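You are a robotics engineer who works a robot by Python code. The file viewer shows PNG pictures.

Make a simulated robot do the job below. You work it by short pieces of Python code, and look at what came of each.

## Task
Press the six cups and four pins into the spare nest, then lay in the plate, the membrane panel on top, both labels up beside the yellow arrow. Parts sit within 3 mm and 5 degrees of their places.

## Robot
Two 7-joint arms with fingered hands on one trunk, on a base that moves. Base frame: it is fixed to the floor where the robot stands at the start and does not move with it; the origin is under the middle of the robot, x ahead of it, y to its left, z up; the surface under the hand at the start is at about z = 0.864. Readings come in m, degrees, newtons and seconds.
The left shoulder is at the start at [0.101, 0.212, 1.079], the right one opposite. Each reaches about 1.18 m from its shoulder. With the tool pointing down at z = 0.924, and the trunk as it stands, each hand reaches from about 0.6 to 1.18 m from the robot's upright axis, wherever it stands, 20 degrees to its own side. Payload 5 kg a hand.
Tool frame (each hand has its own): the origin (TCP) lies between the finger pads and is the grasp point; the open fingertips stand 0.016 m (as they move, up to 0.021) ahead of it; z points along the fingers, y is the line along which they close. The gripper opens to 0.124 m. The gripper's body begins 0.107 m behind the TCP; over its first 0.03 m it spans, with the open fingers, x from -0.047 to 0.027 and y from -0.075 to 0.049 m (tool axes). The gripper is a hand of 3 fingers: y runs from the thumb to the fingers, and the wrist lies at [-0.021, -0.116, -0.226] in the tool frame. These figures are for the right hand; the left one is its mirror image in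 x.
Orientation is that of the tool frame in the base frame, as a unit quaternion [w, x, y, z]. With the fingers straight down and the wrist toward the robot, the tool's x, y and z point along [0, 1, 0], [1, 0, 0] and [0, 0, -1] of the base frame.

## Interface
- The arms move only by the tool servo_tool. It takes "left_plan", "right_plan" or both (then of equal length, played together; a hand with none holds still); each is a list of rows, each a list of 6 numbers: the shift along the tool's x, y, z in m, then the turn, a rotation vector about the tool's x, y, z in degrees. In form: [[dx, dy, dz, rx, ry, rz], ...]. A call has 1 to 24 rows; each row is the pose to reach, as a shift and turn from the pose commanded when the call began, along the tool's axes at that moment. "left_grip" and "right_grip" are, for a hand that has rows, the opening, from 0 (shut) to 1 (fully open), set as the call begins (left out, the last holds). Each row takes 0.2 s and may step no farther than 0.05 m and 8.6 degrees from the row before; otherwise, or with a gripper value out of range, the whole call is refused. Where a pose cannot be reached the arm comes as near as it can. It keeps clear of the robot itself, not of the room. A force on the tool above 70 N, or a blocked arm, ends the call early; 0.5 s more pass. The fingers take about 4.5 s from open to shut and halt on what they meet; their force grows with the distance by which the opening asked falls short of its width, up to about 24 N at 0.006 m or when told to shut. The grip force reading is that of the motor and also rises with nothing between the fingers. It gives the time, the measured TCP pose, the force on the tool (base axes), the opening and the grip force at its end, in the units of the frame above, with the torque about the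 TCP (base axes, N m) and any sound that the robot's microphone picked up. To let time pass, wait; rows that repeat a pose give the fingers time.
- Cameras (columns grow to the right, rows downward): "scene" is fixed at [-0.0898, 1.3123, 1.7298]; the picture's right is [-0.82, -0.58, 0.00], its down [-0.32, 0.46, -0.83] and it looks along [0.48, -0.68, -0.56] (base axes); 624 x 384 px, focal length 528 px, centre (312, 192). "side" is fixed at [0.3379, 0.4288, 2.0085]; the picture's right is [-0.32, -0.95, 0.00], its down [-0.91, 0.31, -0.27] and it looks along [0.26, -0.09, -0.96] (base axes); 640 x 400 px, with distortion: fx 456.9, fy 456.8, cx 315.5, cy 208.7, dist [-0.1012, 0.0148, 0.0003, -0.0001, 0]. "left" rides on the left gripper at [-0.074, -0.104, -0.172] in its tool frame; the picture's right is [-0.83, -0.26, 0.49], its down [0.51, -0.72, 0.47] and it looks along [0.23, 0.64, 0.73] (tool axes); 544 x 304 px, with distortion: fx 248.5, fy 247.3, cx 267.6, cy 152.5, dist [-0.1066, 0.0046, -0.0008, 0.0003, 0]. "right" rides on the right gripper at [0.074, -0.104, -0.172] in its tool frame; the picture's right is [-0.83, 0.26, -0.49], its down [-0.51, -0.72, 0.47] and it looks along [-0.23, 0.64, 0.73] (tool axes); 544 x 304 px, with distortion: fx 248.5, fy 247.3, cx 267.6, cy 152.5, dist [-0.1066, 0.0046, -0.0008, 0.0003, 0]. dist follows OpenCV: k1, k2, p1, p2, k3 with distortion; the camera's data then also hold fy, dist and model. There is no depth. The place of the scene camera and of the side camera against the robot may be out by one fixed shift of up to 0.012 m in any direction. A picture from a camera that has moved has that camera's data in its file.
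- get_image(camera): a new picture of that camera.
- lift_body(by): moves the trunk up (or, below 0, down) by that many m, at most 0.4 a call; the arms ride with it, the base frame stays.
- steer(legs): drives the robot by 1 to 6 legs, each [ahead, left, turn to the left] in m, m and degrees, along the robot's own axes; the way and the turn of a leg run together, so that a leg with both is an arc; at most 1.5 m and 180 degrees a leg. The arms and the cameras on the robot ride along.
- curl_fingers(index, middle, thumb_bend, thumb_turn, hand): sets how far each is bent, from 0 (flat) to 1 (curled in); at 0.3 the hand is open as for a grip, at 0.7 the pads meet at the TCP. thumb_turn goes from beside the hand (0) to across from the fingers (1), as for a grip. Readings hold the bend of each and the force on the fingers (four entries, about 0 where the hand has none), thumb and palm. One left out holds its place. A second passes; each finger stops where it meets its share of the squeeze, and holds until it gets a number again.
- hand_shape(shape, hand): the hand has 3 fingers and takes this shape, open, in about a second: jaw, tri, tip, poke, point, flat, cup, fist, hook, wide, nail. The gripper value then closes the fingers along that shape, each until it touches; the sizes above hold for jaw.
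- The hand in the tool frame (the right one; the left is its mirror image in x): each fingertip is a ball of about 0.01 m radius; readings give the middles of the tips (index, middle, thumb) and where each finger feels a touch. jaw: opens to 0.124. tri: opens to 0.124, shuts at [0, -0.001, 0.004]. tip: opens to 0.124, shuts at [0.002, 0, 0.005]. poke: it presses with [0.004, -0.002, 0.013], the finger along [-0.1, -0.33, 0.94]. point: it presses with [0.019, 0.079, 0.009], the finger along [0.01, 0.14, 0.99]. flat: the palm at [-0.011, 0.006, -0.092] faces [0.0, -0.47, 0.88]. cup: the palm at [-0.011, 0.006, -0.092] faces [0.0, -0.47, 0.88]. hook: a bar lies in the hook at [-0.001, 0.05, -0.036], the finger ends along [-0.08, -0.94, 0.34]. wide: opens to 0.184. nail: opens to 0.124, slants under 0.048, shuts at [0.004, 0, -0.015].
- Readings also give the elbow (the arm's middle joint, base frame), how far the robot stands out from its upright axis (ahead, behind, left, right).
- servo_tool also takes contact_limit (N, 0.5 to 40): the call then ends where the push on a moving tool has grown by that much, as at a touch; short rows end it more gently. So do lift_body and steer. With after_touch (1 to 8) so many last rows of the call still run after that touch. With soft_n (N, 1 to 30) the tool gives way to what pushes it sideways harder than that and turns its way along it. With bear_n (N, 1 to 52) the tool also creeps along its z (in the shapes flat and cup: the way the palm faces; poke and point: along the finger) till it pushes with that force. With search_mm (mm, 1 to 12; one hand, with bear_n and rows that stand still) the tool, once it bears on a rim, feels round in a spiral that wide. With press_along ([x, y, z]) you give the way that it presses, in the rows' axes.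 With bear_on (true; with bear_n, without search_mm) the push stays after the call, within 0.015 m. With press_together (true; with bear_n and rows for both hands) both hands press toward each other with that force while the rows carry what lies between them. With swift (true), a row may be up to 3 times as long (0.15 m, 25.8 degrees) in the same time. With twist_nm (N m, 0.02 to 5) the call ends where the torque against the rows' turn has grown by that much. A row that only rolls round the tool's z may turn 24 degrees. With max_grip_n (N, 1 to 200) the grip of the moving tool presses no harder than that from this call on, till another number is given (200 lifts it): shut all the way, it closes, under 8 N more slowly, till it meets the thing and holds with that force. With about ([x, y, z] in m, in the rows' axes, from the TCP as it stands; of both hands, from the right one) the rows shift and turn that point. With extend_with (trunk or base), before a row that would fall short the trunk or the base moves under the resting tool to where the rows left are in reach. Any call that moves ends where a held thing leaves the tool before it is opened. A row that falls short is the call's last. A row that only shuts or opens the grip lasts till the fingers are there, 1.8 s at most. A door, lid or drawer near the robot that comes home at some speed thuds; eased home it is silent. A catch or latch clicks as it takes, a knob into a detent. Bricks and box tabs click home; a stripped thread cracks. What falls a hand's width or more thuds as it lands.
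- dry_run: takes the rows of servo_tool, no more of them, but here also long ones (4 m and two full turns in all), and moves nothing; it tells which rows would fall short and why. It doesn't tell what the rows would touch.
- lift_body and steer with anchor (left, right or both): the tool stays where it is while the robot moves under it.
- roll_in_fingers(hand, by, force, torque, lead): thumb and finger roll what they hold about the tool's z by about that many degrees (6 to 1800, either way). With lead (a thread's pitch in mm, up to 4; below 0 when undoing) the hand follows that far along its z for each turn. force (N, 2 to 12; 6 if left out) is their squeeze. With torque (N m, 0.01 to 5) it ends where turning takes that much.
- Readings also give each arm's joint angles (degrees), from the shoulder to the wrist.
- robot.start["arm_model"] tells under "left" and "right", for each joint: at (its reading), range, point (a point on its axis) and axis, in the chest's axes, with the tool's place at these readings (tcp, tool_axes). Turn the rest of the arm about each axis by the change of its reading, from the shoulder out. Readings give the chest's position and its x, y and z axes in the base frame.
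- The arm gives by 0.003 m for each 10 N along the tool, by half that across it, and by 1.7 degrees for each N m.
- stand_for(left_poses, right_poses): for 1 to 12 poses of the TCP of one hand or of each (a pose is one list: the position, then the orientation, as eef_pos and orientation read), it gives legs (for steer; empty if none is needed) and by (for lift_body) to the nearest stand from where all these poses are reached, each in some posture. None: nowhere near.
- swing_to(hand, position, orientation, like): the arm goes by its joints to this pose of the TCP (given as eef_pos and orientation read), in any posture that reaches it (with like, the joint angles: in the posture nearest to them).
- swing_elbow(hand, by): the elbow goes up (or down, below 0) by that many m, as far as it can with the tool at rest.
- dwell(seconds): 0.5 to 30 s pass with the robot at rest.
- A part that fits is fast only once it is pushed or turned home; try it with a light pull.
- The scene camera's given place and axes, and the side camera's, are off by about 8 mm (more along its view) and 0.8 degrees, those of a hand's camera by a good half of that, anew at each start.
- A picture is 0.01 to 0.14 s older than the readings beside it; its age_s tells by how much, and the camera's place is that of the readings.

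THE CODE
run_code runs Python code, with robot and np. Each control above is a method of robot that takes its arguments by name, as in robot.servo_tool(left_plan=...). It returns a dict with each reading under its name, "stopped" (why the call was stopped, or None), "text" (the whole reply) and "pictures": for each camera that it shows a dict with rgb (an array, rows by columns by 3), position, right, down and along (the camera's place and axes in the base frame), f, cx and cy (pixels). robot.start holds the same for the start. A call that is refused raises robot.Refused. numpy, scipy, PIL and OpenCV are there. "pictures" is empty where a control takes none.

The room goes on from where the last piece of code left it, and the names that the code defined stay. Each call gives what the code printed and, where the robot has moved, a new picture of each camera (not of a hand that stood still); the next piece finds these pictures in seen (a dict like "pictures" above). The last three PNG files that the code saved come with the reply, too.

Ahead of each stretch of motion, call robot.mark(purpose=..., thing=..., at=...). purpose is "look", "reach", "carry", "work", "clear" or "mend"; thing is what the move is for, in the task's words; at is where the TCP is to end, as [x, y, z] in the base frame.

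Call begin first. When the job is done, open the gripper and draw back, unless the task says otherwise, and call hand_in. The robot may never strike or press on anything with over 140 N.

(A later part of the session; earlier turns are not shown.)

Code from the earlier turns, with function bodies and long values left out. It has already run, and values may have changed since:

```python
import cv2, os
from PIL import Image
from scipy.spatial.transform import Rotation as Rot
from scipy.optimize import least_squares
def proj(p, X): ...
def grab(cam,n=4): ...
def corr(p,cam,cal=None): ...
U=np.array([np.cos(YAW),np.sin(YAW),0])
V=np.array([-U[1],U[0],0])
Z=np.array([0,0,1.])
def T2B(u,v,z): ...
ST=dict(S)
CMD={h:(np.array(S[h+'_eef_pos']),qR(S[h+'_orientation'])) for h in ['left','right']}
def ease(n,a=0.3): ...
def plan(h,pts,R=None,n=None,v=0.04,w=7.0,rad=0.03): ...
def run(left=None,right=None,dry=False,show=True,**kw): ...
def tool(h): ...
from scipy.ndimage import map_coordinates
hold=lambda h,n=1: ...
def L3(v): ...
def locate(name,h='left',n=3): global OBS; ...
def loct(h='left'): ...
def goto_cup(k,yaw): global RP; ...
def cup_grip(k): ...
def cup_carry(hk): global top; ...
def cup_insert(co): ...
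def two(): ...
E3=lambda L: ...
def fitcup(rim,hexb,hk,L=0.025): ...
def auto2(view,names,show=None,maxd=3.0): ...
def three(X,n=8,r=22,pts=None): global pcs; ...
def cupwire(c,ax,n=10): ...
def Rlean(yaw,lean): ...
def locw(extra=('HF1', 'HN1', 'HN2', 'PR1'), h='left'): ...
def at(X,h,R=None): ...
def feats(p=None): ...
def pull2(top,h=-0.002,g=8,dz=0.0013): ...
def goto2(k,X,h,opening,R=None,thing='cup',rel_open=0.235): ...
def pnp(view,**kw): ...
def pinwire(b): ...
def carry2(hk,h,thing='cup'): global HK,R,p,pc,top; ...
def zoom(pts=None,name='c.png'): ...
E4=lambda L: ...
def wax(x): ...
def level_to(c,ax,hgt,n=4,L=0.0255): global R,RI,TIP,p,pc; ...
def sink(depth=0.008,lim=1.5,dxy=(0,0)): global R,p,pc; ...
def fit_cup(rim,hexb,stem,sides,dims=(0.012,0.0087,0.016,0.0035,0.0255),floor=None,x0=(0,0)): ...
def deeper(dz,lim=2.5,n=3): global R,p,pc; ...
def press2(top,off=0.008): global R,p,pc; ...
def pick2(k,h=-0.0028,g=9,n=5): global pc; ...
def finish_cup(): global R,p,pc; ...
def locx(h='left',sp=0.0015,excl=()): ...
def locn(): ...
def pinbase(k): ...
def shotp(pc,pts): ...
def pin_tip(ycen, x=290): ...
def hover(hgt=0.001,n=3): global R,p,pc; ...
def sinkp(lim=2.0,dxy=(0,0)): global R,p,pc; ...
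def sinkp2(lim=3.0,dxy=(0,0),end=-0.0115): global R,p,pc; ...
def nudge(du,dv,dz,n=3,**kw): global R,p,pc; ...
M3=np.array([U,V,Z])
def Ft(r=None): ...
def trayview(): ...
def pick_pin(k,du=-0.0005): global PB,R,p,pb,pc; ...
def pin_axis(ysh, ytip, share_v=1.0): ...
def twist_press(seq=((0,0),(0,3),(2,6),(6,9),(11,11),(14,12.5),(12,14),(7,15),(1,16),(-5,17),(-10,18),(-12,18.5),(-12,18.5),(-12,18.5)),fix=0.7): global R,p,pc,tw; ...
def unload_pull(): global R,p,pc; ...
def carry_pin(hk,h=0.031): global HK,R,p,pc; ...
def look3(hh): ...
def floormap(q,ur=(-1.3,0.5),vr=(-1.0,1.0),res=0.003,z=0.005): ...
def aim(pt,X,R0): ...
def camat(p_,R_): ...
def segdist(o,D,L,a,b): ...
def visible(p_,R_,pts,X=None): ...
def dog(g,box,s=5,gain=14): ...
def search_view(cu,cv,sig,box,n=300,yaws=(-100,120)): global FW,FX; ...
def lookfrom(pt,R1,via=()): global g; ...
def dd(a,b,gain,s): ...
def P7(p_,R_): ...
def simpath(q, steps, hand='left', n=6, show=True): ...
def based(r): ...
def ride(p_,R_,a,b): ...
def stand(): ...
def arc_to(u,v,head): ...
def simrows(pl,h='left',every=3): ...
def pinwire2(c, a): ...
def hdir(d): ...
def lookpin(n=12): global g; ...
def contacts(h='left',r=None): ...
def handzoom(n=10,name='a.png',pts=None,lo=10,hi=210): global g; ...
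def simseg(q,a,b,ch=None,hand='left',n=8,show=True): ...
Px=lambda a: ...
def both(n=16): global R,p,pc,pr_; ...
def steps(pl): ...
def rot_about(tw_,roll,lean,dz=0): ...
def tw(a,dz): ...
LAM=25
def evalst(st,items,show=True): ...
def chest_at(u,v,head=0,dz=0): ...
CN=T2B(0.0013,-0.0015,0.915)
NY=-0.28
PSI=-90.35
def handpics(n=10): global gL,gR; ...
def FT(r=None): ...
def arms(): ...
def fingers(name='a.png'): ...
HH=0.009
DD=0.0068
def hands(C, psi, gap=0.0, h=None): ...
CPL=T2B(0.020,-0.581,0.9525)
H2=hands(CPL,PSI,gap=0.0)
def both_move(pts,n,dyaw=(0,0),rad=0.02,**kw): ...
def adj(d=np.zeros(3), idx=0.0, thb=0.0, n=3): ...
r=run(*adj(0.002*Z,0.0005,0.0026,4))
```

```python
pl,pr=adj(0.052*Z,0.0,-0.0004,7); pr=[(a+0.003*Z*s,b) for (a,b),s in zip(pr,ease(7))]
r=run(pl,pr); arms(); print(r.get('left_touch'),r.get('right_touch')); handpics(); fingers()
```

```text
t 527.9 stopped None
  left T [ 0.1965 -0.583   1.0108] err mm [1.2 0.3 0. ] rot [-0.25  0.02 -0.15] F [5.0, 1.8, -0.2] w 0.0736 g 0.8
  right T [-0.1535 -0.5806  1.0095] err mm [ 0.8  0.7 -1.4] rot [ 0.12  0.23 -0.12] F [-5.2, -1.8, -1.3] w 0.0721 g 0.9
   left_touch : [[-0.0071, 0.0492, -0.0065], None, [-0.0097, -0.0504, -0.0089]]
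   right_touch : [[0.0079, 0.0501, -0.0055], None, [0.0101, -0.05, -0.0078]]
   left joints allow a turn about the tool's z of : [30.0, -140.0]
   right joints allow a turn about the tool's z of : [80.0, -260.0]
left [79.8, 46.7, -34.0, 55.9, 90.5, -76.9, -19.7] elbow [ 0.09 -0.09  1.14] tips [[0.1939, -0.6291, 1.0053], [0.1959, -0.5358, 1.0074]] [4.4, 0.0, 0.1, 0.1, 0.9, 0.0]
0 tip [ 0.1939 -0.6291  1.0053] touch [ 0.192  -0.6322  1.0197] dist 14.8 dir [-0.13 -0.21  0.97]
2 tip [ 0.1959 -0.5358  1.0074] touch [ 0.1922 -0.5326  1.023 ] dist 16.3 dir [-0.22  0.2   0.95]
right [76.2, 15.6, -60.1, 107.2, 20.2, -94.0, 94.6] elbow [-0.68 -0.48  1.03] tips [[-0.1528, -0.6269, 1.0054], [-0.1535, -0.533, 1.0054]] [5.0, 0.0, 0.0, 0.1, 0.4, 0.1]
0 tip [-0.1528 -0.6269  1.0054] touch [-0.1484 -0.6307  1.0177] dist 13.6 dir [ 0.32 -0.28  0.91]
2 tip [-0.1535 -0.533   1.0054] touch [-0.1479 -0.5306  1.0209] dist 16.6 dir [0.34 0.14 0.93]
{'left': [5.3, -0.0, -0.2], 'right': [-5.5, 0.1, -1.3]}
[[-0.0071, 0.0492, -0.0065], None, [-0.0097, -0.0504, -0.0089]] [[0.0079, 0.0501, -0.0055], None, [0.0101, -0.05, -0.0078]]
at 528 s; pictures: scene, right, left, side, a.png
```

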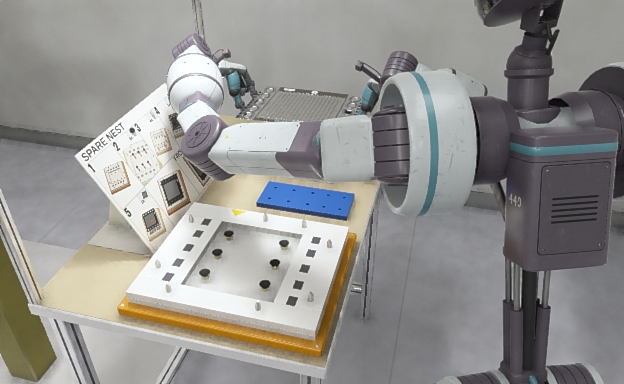

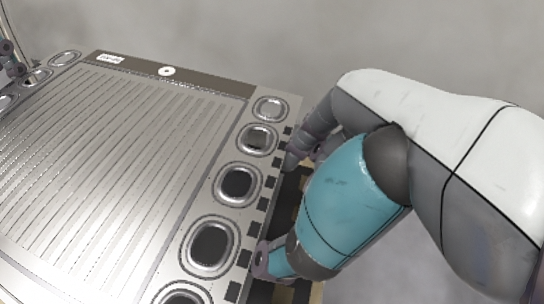

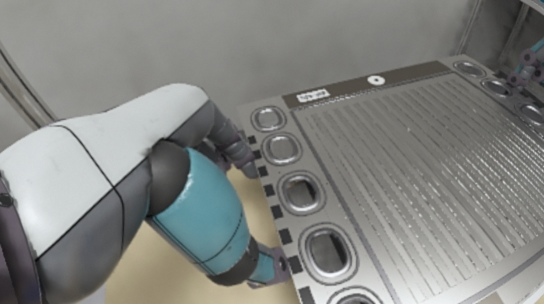

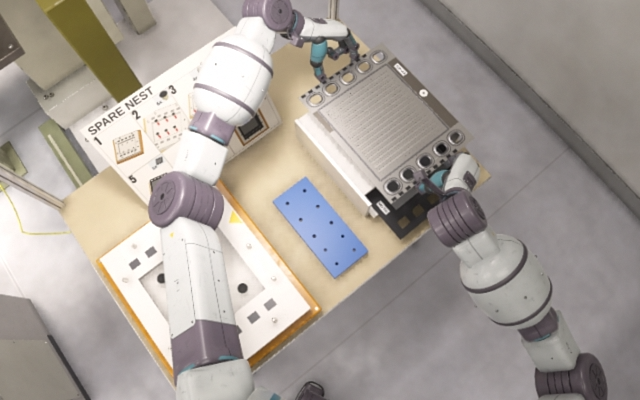

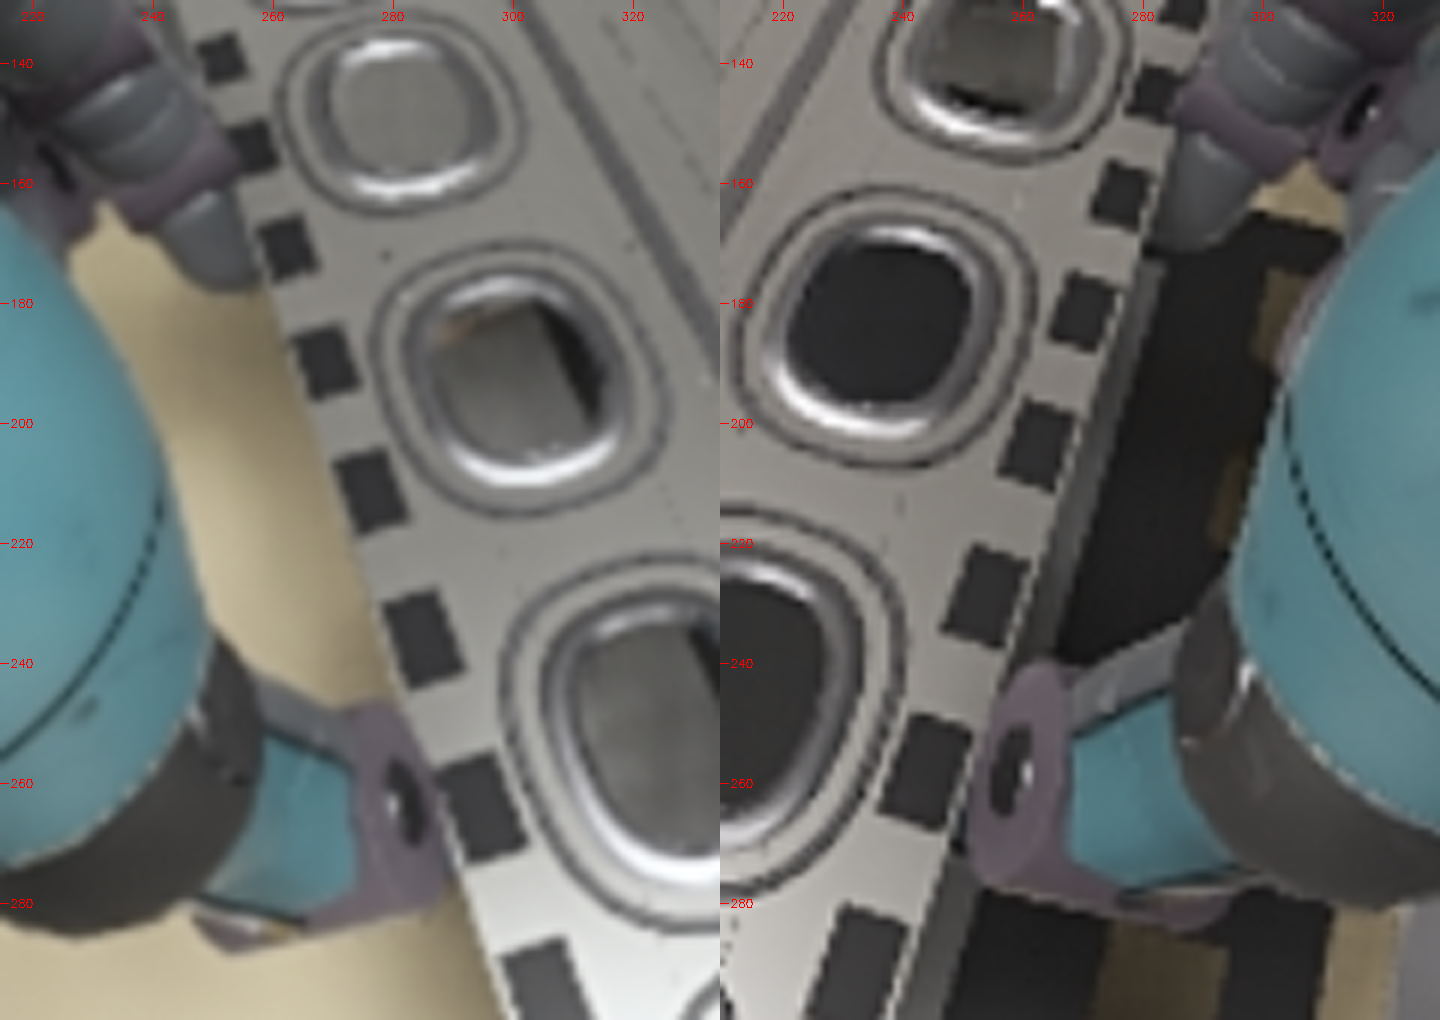

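```python
s=stand()
r=based(robot.steer(legs=[arc_to(s[0]-0.020,s[1]+0.580,s[2])])); arms(); print(r.get('left_touch'),r.get('right_touch')); handpics(); fingers()
```

```text
t 531.6 None base [-0.5624  0.6176] -68.85326638829062 chest [-0.5505  0.5841  1.3029] [ 0.61 -0.7  -0.37] [-0.484, 0.08] None
  left [ 0.178  -0.0165  1.011 ] [79.8, 46.8, -34.0, 56.0, 90.6, -77.0, -19.6] elbow [0.08 0.47 1.14] [4.1, 1.5, -0.3]
  right [-0.1708 -0.0109  1.0113] [76.2, 15.6, -60.1, 107.3, 20.2, -93.9, 94.5] elbow [-0.69  0.09  1.04] [-3.8, -0.9, 0.0]
left [79.8, 46.8, -34.0, 56.0, 90.6, -77.0, -19.6] elbow [0.08 0.47 1.14] tips [[0.1751, -0.0625, 1.0056], [0.1778, 0.0307, 1.0075]] [4.1, 0.1, 0.0, 0.0, 0.7, 0.0]
0 tip [ 0.1751 -0.0625  1.0056] touch [ 0.1728 -0.0664  1.0195] dist 14.6 dir [-0.16 -0.26  0.95]
2 tip [0.1778 0.0307 1.0075] touch [0.1742 0.034  1.0235] dist 16.7 dir [-0.22  0.2   0.96]
right [76.2, 15.6, -60.1, 107.3, 20.2, -93.9, 94.5] elbow [-0.69  0.09  1.04] tips [[-0.1703, -0.0572, 1.0073], [-0.1701, 0.0371, 1.0073]] [4.3, 0.1, 0.0, 0.0, 0.4, 0.0]
0 tip [-0.1703 -0.0572  1.0073] touch [-0.1664 -0.0611  1.0189] dist 12.8 dir [ 0.3 -0.3  0.9]
2 tip [-0.1701  0.0371  1.0073] touch [-0.1652  0.0403  1.0227] dist 16.5 dir [0.29 0.19 0.94]
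{'left': [4.4, -0.0, -0.3], 'right': [-3.9, 0.5, 0.0]}
[[-0.0072, 0.05, -0.006], None, [-0.0099, -0.0504, -0.0092]] [[0.0072, 0.0502, -0.005], None, [0.0099, -0.0512, -0.0081]]
at 532 s; pictures: scene, right, left, side, a.png
```

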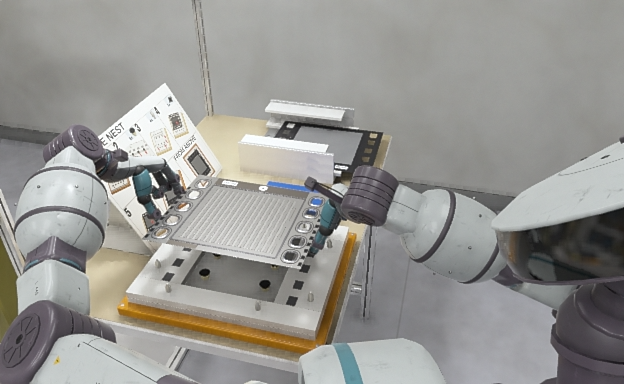

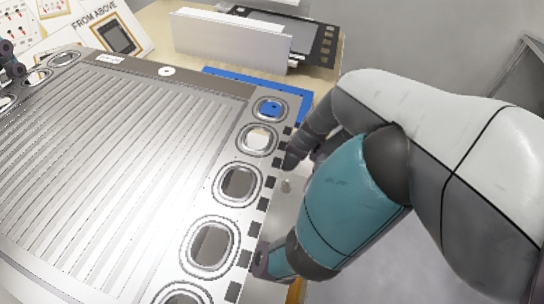

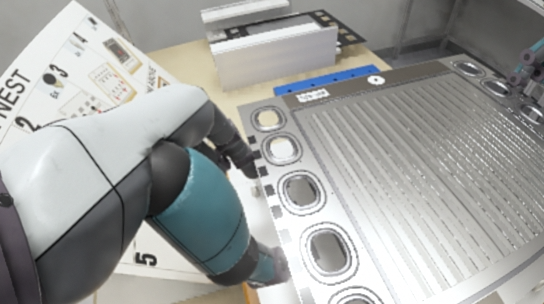

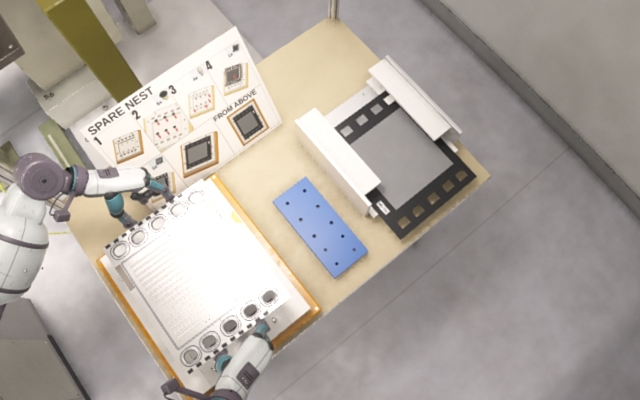

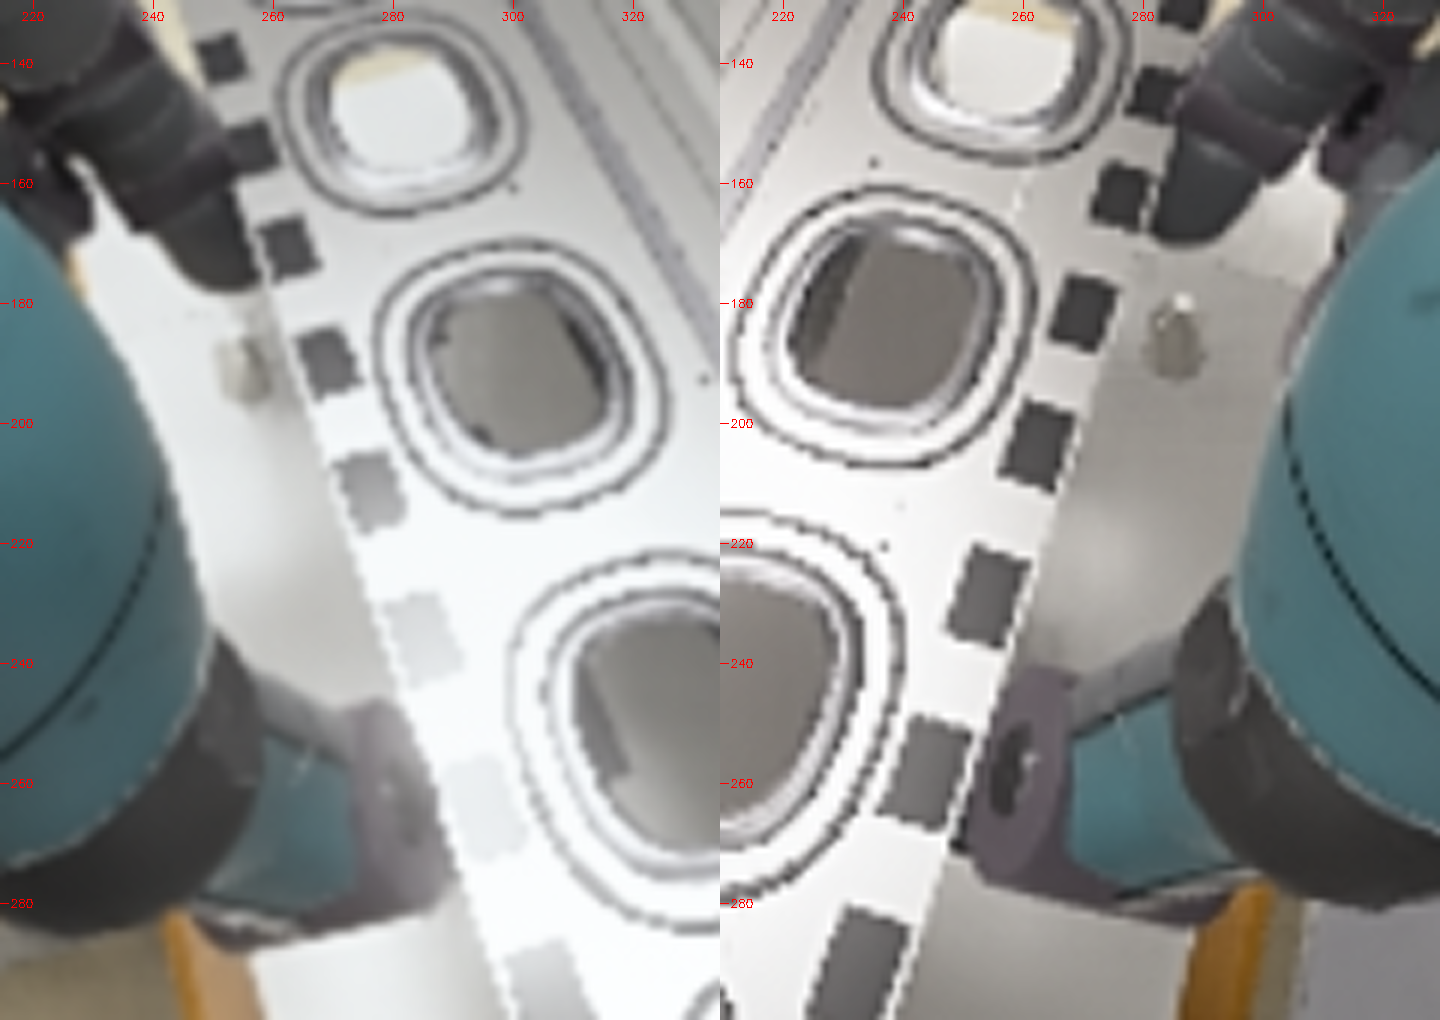

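```python
PFEAT=[(sa*0.166,0.0784-0.0215*k,0.0045,0.009,-1) for sa in(1,-1) for k in range(-2,8)]+[(-0.005,-0.119,0.014,0.0135,1),(0.0803,-0.119,0.024,0.012,1)]
def sheetR(x): return M3.T@Rot.from_euler('xyz',x[3:6],degrees=True).as_matrix()
def sheetP(x,ab): 
    ab=np.atleast_2d(ab); return T2B(*x[:3])+np.c_[ab[:,:2],np.zeros(len(ab))]@sheetR(x).T
def sheetimg(q,x,res=0.0005,m=0.02):
    a=np.arange(0.17+m,-0.17-m,-res); b=np.arange(0.135+m,-0.135-m,-res); B_,A_=np.meshgrid(b,a)
    uv=proj(q,sheetP(x,np.c_[A_.ravel(),B_.ravel()])).reshape(len(a),len(b),2).astype(np.float32)
    im=cv2.remap(q['rgb'],uv[...,0],uv[...,1],cv2.INTER_CUBIC); k=int(round(m/res))
    for i in range(k,len(a)-k,12): im[i:i+3,[k,len(b)-k]]=(255,0,0)
    for i in range(k,len(b)-k,12): im[[k,len(a)-k],i:i+3]=(255,0,0)
    return im
def fitsheet(x0,views,feats,its=4,verbose=True):
    x=np.array(x0,float)
    for it in range(its):
        obs=[]
        for q,sel,sg in views:
            for f in feats:
                if not sel(f): continue
                A_,B_=np.meshgrid(np.linspace(-f[2],f[2],25)+f[0],np.linspace(-f[3],f[3],37)+f[1]); ab=np.c_[A_.ravel(),B_.ravel()]
                w=proj(q,sheetP(x,ab)); Hh,Ww=q['rgb'].shape[:2]
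                if w.min()<1 or w[:,0].max()>Ww-2 or w[:,1].max()>Hh-2: continue
                im=f[4]*map_coordinates(q['rgbf'].mean(2),[w[:,1],w[:,0]],order=1); lo,hi=np.percentile(im,[12,90])
                if hi-lo<20: continue
                t=np.clip(((im-lo)/(hi-lo)-0.4)/0.25,0,1); c=(ab*t[:,None]).sum(0)/t.sum(); obs.append((q,f,proj(q,sheetP(x,c))[0],sg))
        fn=lambda y:np.concatenate([(proj(q,sheetP(y,f[:2]))[0]-uv)/sg for q,f,uv,sg in obs]+[(y-x0)/[.02,.02,.02,5,5,5]])
        s=least_squares(fn,x,loss='cauchy',x_scale=[.001]*3+[.3]*3); x=s.x
    if verbose: print('pose',np.round(x[:3],4),np.round(x[3:],2),'n',len(obs),'res',np.round(np.abs(s.fun[:-6]).reshape(-1,2).max(1),1))
    return x
def allpics(n=10):
    global gS,gC
    handpics(n); gS=corr(grab('side',n),'side'); gC=corr(grab('scene',n),'scene')
allpics()
def pviews(): return [(gL,lambda f:(f[0]>0.1 and -0.055<f[1]<0.06) or f[4]>0,0.7),(gR,lambda f:(f[0]<-0.1 and -0.055<f[1]<0.06) or f[4]>0,0.7),(gS,lambda f:f[4]<0 and abs(f[1])>0.07,0.4),(gC,lambda f:f[4]>0 or f[1]>0.07,0.4)]
XP=fitsheet([0.0038,-0.0152,1.023,2.2,0,-0.85],pviews(),PFEAT)
Image.fromarray(np.vstack([np.hstack([sheetimg(q,XP) for q in qq]) for qq in((gL,gR),(gS,gC))])).save('a.png')
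```

```text
pose [ 0.0041 -0.0145  1.0239] [ 1.92  0.12 -0.81] n 32 res [8.9 1.9 1.7 1.4 0.8 0.7 0.5 0.6 0.7 0.6 0.4 0.4 0.3 0.8 0.4 0.4 0.3 0.5 0.9 0.8 1.  1.  0.8 0.8 1.  0.3 0.2 1.2 1.2 1.  0.8 1. ]
at 532 s; pictures: a.png
```

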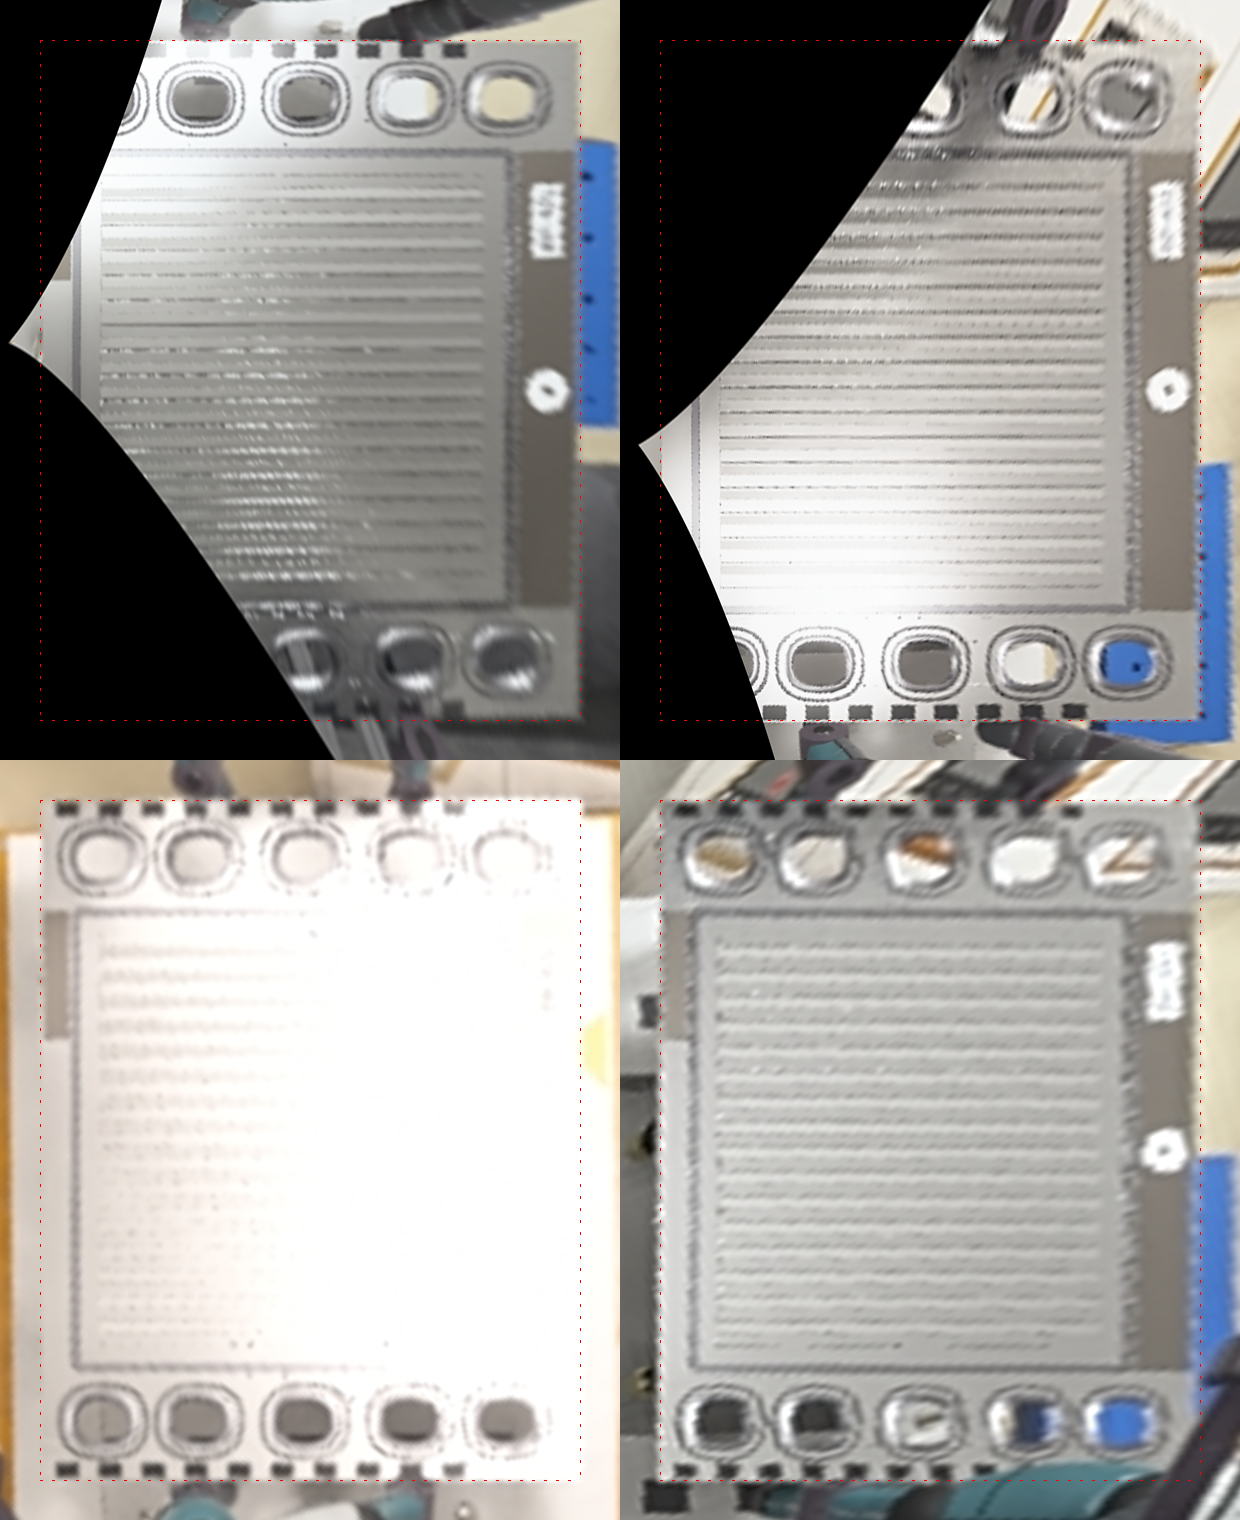

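```python
def rigid(x0,x1,n,lead=1.4):
    # rows that carry the sheet from pose x0 to x1; sideways part done early
    R0=sheetR(x0); c0=T2B(*x0[:3]); P={'left':[],'right':[]}
    for s in ease(n):
        s2=min(1,s*lead); x=np.array(x0)+(np.array(x1)-x0)*np.array([s2,s2,s,s2,s2,s2]); Q=sheetR(x)@R0.T
        for h in P: P[h].append((T2B(*x[:3])+Q@(CMD[h][0]-c0),Q@CMD[h][1]))
    return P['left'],P['right']
GS_rack,GC_rack,GL_rack2,GR_rack2=gS,gC,gL,gR
X1=np.array([0.0013,-0.002,XP[2]-0.071,0.3,0,NY])
r=run(*rigid(XP,X1,9)); arms(); allpics()
XP=fitsheet(X1,pviews(),PFEAT)
PINS=[T2B(*(np.array([0.0013,-0.0015])+Rot.from_euler('z',NY,degrees=True).apply([a,b,0])[:2]),0.937) for a,b in [(-0.177,-0.085),(-0.177,0.09),(0,-0.142),(-0.1,-0.142),(0.177,-0.09),(0.177,0.08),(0.12,0.142),(-0.08,0.142)]]
def withpins(q,x,m=0.025):
    im=sheetimg(q,x,m=m); n_=sheetR(x)[:,2]; c=T2B(*x[:3])
    for P_ in PINS:
        d=P_-q['position']; Xp=q['position']+d*((c-q['position'])@n_)/(d@n_); ab=(Xp-c)@sheetR(x)
        cv2.circle(im,(int(round((0.135+m-ab[1])/0.0005)),int(round((0.17+m-ab[0])/0.0005))),4,(0,200,0),1)
    return im
def four(x): Image.fromarray(np.vstack([np.hstack([withpins(q,x) for q in qq]) for qq in((gL,gR),(gS,gC))])).save('a.png')
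four(XP)
```

```text
t 533.8 stopped None
  left T [ 0.1769 -0.0013  0.9402] err mm [ 1.   2.  -0.1] rot [ 0.21 -0.38 -0.08] F [6.6, 2.0, 0.1] w 0.0737 g 0.4
  right T [-0.1721 -0.0017  0.9394] err mm [ 1.9 -0.7 -0.5] rot [ 0.42  0.07 -0.06] F [-6.1, -2.3, -1.6] w 0.0722 g 0.4
   left_touch : [[-0.0071, 0.0501, -0.0062], None, [-0.0095, -0.0496, -0.0087]]
   right_touch : [[0.0076, 0.0499, -0.0067], None, [0.0089, -0.0496, -0.008]]
   left joints allow a turn about the tool's z of : [40.0, -150.0]
   right joints allow a turn about the tool's z of : [80.0, -80.0]
left [72.3, 47.2, -31.8, 57.7, 91.6, -71.4, -23.2] elbow [0.07 0.5  1.1 ] tips [[0.1744, -0.0475, 0.936], [0.1763, 0.0458, 0.9354]] [4.9, 0.1, 0.1, 0.1, 0.9, 0.0]
0 tip [ 0.1744 -0.0475  0.936 ] touch [ 0.1722 -0.051   0.9502] dist 14.8 dir [-0.15 -0.24  0.96]
2 tip [0.1763 0.0458 0.9354] touch [0.1727 0.0487 0.9507] dist 15.9 dir [-0.23  0.18  0.96]
right [71.3, 17.0, -63.8, 106.6, 14.3, -88.2, 96.3] elbow [-0.71  0.11  1.  ] tips [[-0.1712, -0.048, 0.9364], [-0.1717, 0.0463, 0.9344]] [4.6, 0.0, 0.0, 0.0, 1.0, 0.0]
0 tip [-0.1712 -0.048   0.9364] touch [-0.1676 -0.0513  0.9498] dist 14.2 dir [ 0.25 -0.23  0.94]
2 tip [-0.1717  0.0463  0.9344] touch [-0.1678  0.0482  0.9493] dist 15.6 dir [0.25 0.13 0.96]
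{'left': [6.9, -0.4, 0.1], 'right': [-6.5, -0.1, -1.6]}
pose [ 0.0018 -0.0027  0.9517] [ 0.12  0.35 -0.12] n 31 res [0.5 0.2 0.4 0.1 1.  0.6 0.6 0.6 0.7 0.4 0.1 0.3 0.5 0.8 1.  0.7 1.  0.3 0.2 0.6 0.8 0.4 0.6 0.6 0.8 1.1 1.9 1.8 2.2 0.4 0.1]
at 534 s; pictures: scene, right, left, side, a.png
```

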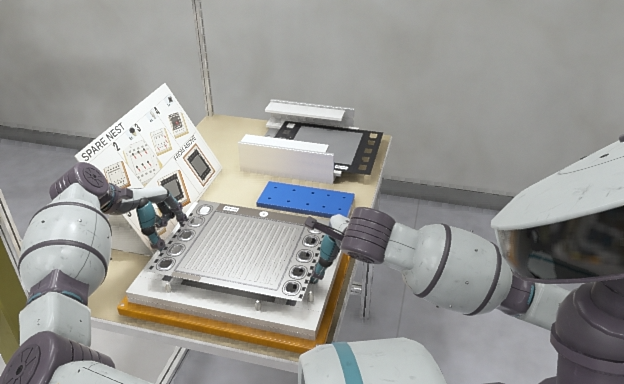

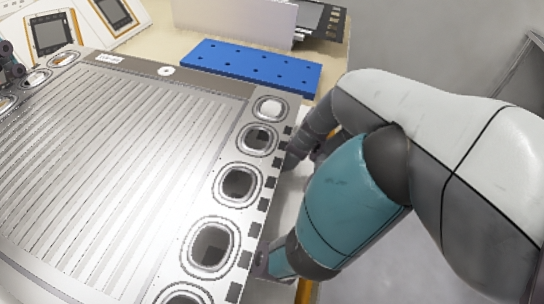

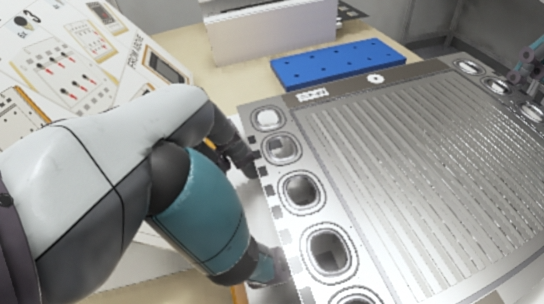

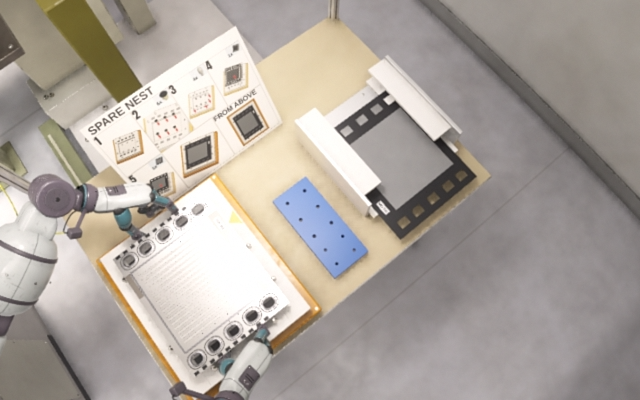

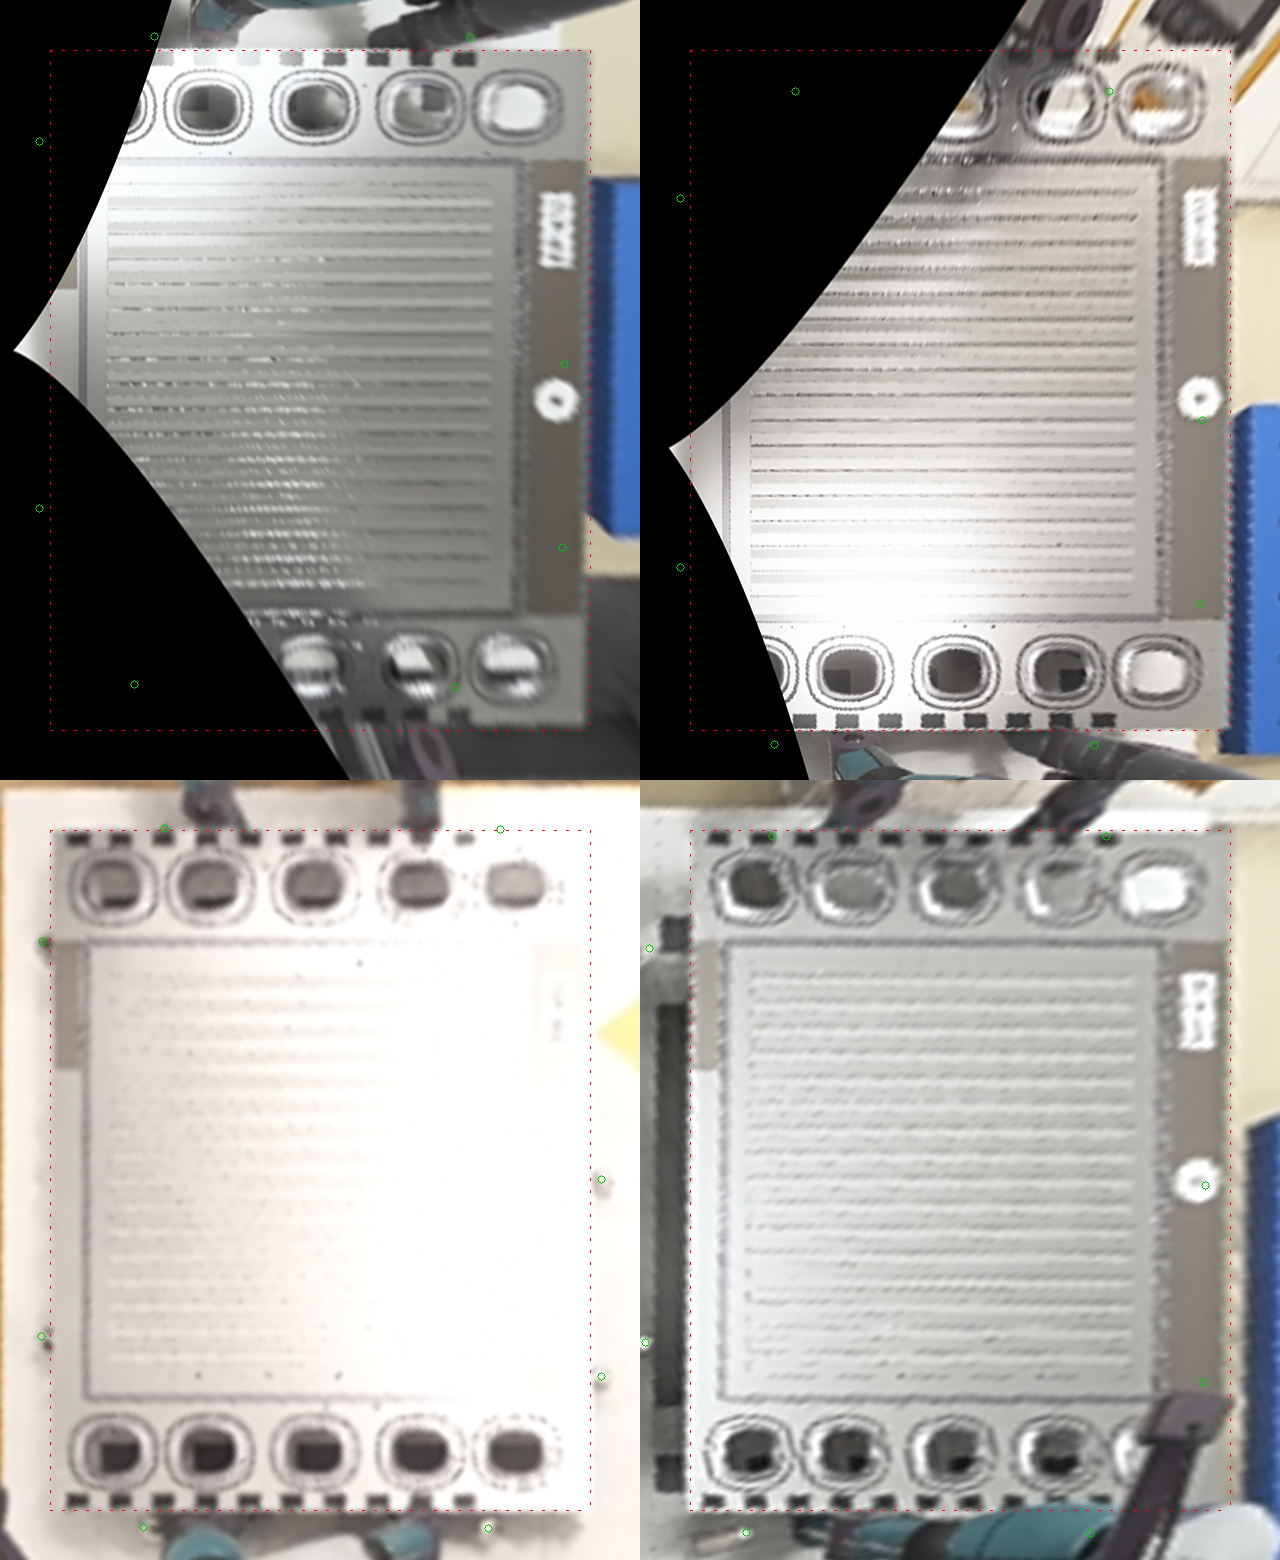

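```python
r=run(*adj(-0.005*Z-0.0005*U+0.0007*V,0.0036,0.0038,7)); arms(); print(r.get('left_touch'),r.get('right_touch'),r.get('heard')); allpics()
zs=[ (tool(h)[0]+tool(h)[1]@np.array(t))[2] for h in('left','right') for t in r.get(h+'_touch',[]) if t]
XP=fitsheet([0.0013,-0.002,(np.mean(zs)+0.002) if zs else 0.9175,0,0,NY],pviews(),PFEAT); four(XP)
```

```text
t 535.5 stopped None
  left T [ 0.1784 -0.0016  0.934 ] err mm [-0.2  0.4 -1.3] rot [ 0.19 -0.28 -0.55] F [0.3, 0.3, -1.1] w 0.0741 g 0.0
  right T [-0.1766  0.0004  0.9347] err mm [ 1.2  0.5 -0.2] rot [0.37 0.07 0.04] F [-0.4, -0.1, -0.6] w 0.0724 g 0.3
   left_touch : [[-0.0091, 0.0497, -0.005], None, [-0.0103, -0.0487, -0.0017]]
   right_touch : [[0.0093, 0.0497, -0.0046], None, [0.0107, -0.0489, -0.0026]]
   left joints allow a turn about the tool's z of : [30.0, -150.0]
   right joints allow a turn about the tool's z of : [80.0, -80.0]
left [72.3, 46.9, -31.7, 56.8, 91.8, -71.6, -24.3] elbow [0.07 0.5  1.1 ] tips [[0.1762, -0.0477, 0.9304], [0.1783, 0.0455, 0.9292]] [0.9, 0.0, 0.0, 0.0, 0.6, 0.0]
0 tip [ 0.1762 -0.0477  0.9304] touch [ 0.1709 -0.0509  0.9437] dist 14.7 dir [-0.37 -0.22  0.91]
2 tip [0.1783 0.0455 0.9292] touch [0.171  0.0475 0.9385] dist 11.9 dir [-0.61  0.16  0.78]
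right [70.8, 17.5, -63.9, 107.1, 14.1, -87.7, 96.2] elbow [-0.72  0.11  1.  ] tips [[-0.1743, -0.0459, 0.9313], [-0.1764, 0.0483, 0.9296]] [0.9, 0.0, 0.1, 0.1, 0.5, 0.0]
0 tip [-0.1743 -0.0459  0.9313] touch [-0.1695 -0.049   0.944 ] dist 13.9 dir [ 0.34 -0.23  0.91]
2 tip [-0.1764  0.0483  0.9296] touch [-0.1685  0.0496  0.9404] dist 13.4 dir [0.58 0.09 0.81]
{'left': [0.4, 0.2, -1.1], 'right': [-0.4, 0.0, -0.6]}
[[-0.0091, 0.0497, -0.005], None, [-0.0103, -0.0487, -0.0017]] [[0.0093, 0.0497, -0.0046], None, [0.0107, -0.0489, -0.0026]] None
pose [ 0.0008 -0.0011  0.9437] [-2.76  0.25 -0.29] n 31 res [1.3 0.5 0.5 0.2 0.7 0.5 0.8 0.6 0.7 0.6 0.4 0.6 0.8 0.3 0.1 1.1 1.  0.4 0.7 0.9 0.8 0.4 0.7 0.3 0.3 0.3 1.  1.  0.8 0.5 0.4]
at 536 s; pictures: scene, right, left, side, a.png
```

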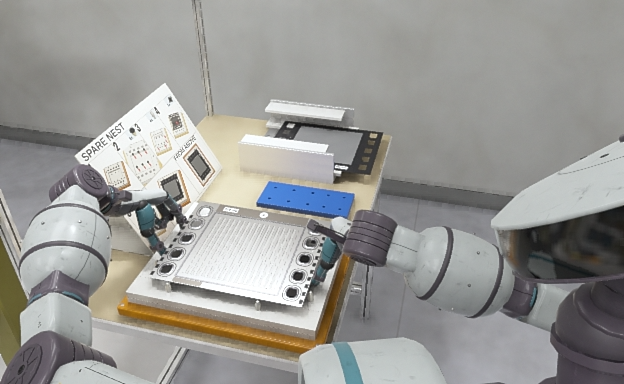

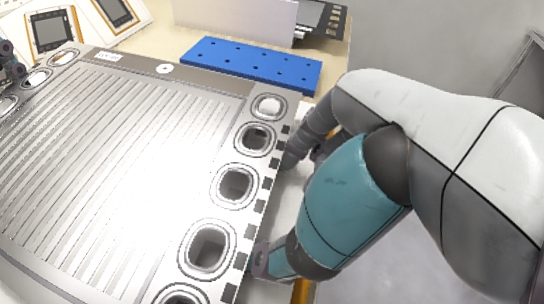

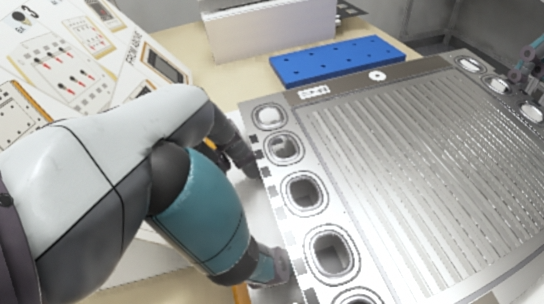

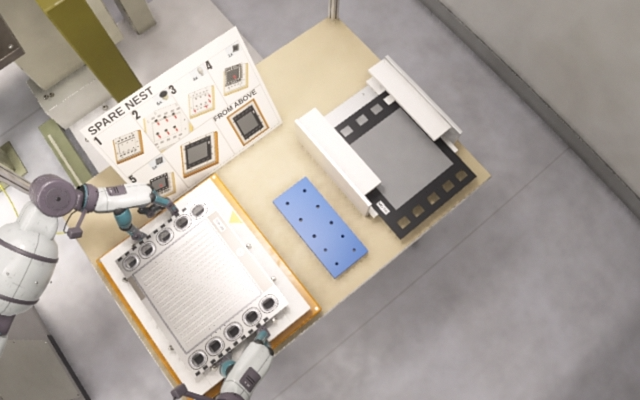

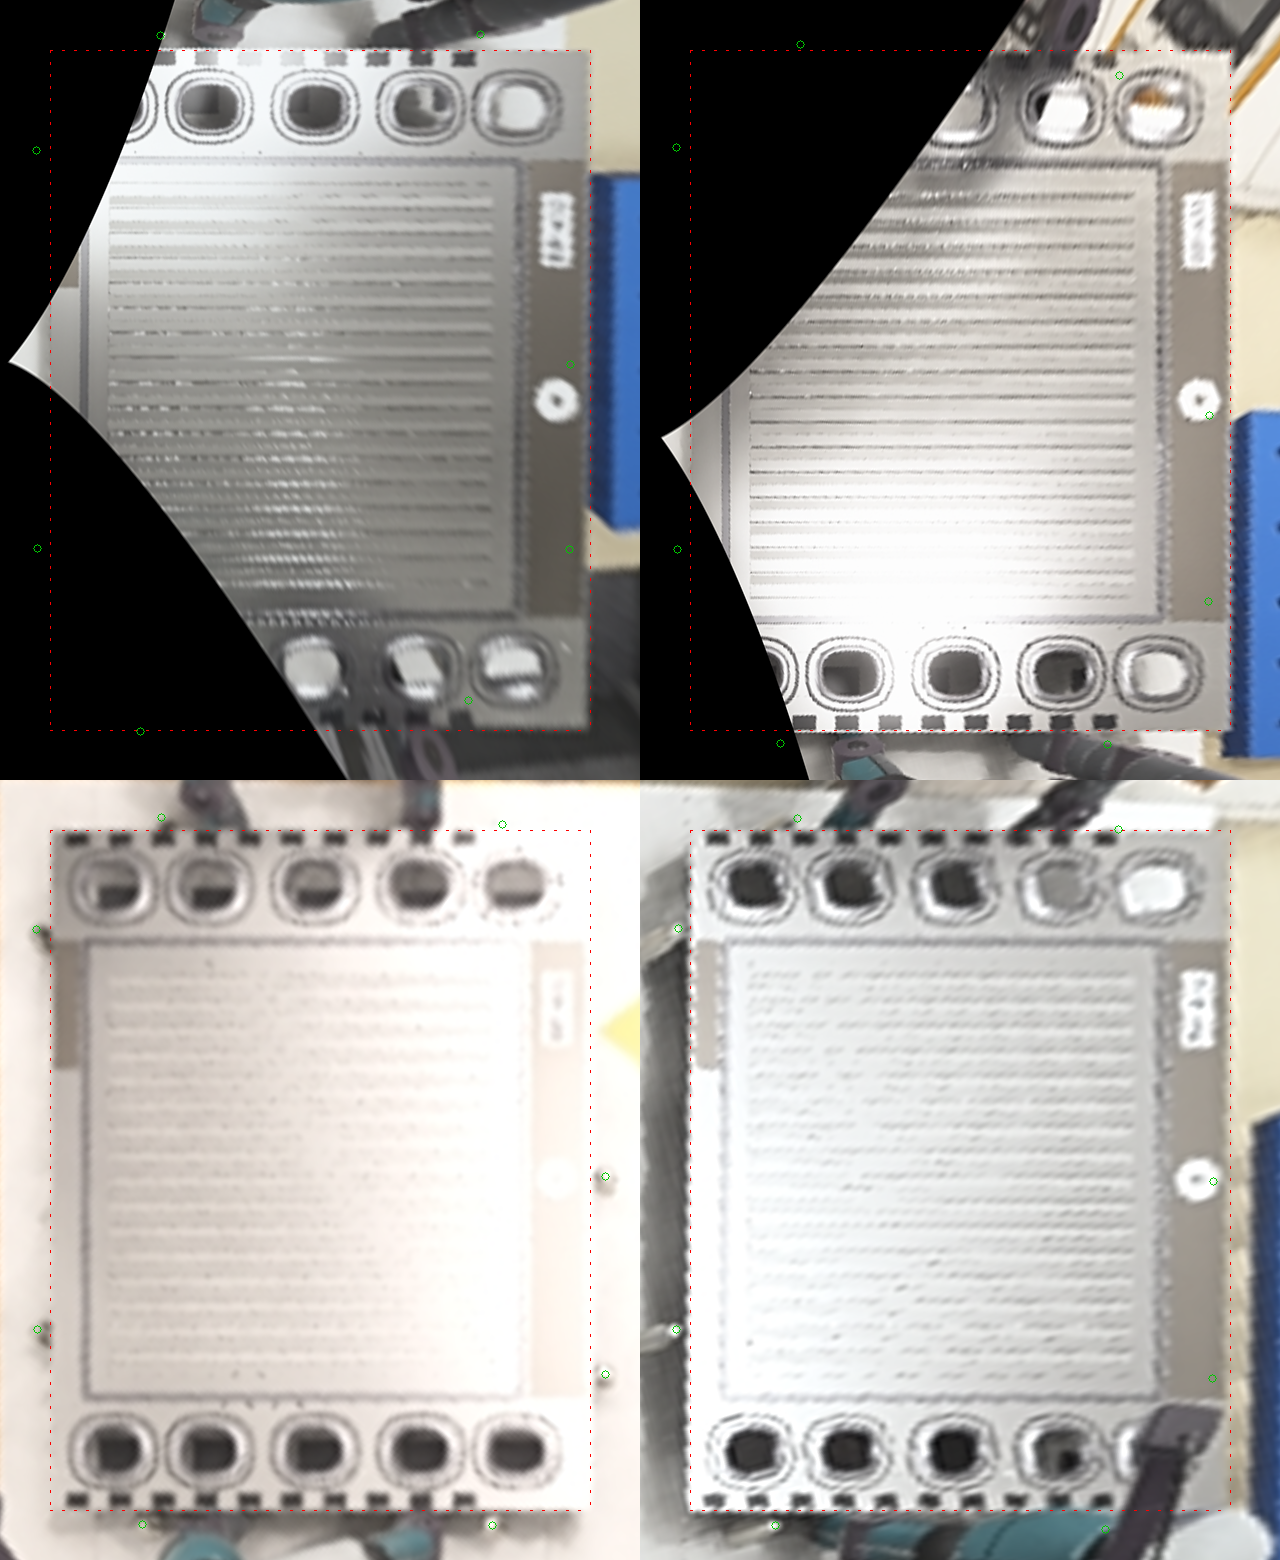

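```python
def adjseq(seq):
    L_,R_=[],[]
    for dz,i_,t_ in seq:
        a,b=adj(dz*0.001*Z,i_*0.001,t_*0.001,2); L_.append(a[-1]); R_.append(b[-1])
    return L_,R_
seq=[(-0.3,0.6,0.1),(-0.6,1.3,0.4),(-0.8,2.0,0.8),(-0.8,2.7,1.5),(-0.8,3.3,2.3),(-0.8,3.8,3.2),(-0.8,4.4,4.2),(-0.8,5.5,5.5),(-0.5,7.5,7.5),(0,10,10)]
r=run(*adjseq(seq)); arms(); print(r.get('heard')); allpics()
XP=fitsheet([0.0013,-0.002,0.9175,0,0,NY],pviews(),PFEAT); four(XP)
```

```text
t 538.0 stopped None
  left T [ 0.1867 -0.0024  0.9354] err mm [-1.5 -0.8  0.1] rot [ 0.19 -0.28 -0.55] F [-1.6, 0.1, 0.3] w 0.0748 g 0.1
  right T [-0.186  -0.0005  0.9351] err mm [ 2.  -0.2  0.2] rot [ 0.5  -0.04  0.09] F [0.7, -0.4, 0.0] w 0.073 g 0.1
   left joints allow a turn about the tool's z of : [30.0, -140.0]
   right joints allow a turn about the tool's z of : [80.0, -80.0]
left [73.3, 46.4, -31.6, 54.3, 91.7, -72.3, -25.9] elbow [0.07 0.49 1.1 ] tips [[0.1836, -0.0485, 0.9316], [0.1863, 0.0453, 0.9308]] [0.1, 0.0, 0.0, 0.0, 0.0, 0.1]
right [70.2, 18.5, -63.5, 108.2, 14.2, -87.8, 96.0] elbow [-0.73  0.11  1.  ] tips [[-0.183, -0.0481, 0.9321], [-0.1845, 0.0481, 0.9304]] [0.0, 0.0, 0.1, 0.0, 0.0, 0.0]
{'left': [-1.5, 0.6, 0.3], 'right': [0.5, -0.6, 0.0]}
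None
pose [-0.0006 -0.0016  0.9186] [-0.17  0.44 -0.07] n 32 res [1.4 1.1 1.2 1.1 1.2 1.4 0.9 1.1 1.3 0.8 0.8 0.5 0.6 0.9 0.1 0.1 0.4 0.6 0.1 0.5 1.5 1.4 1.3 0.8 0.2 0.3 0.3 2.5 2.1 3.  1.  1.3]
at 538 s; pictures: scene, right, left, side, a.png
```

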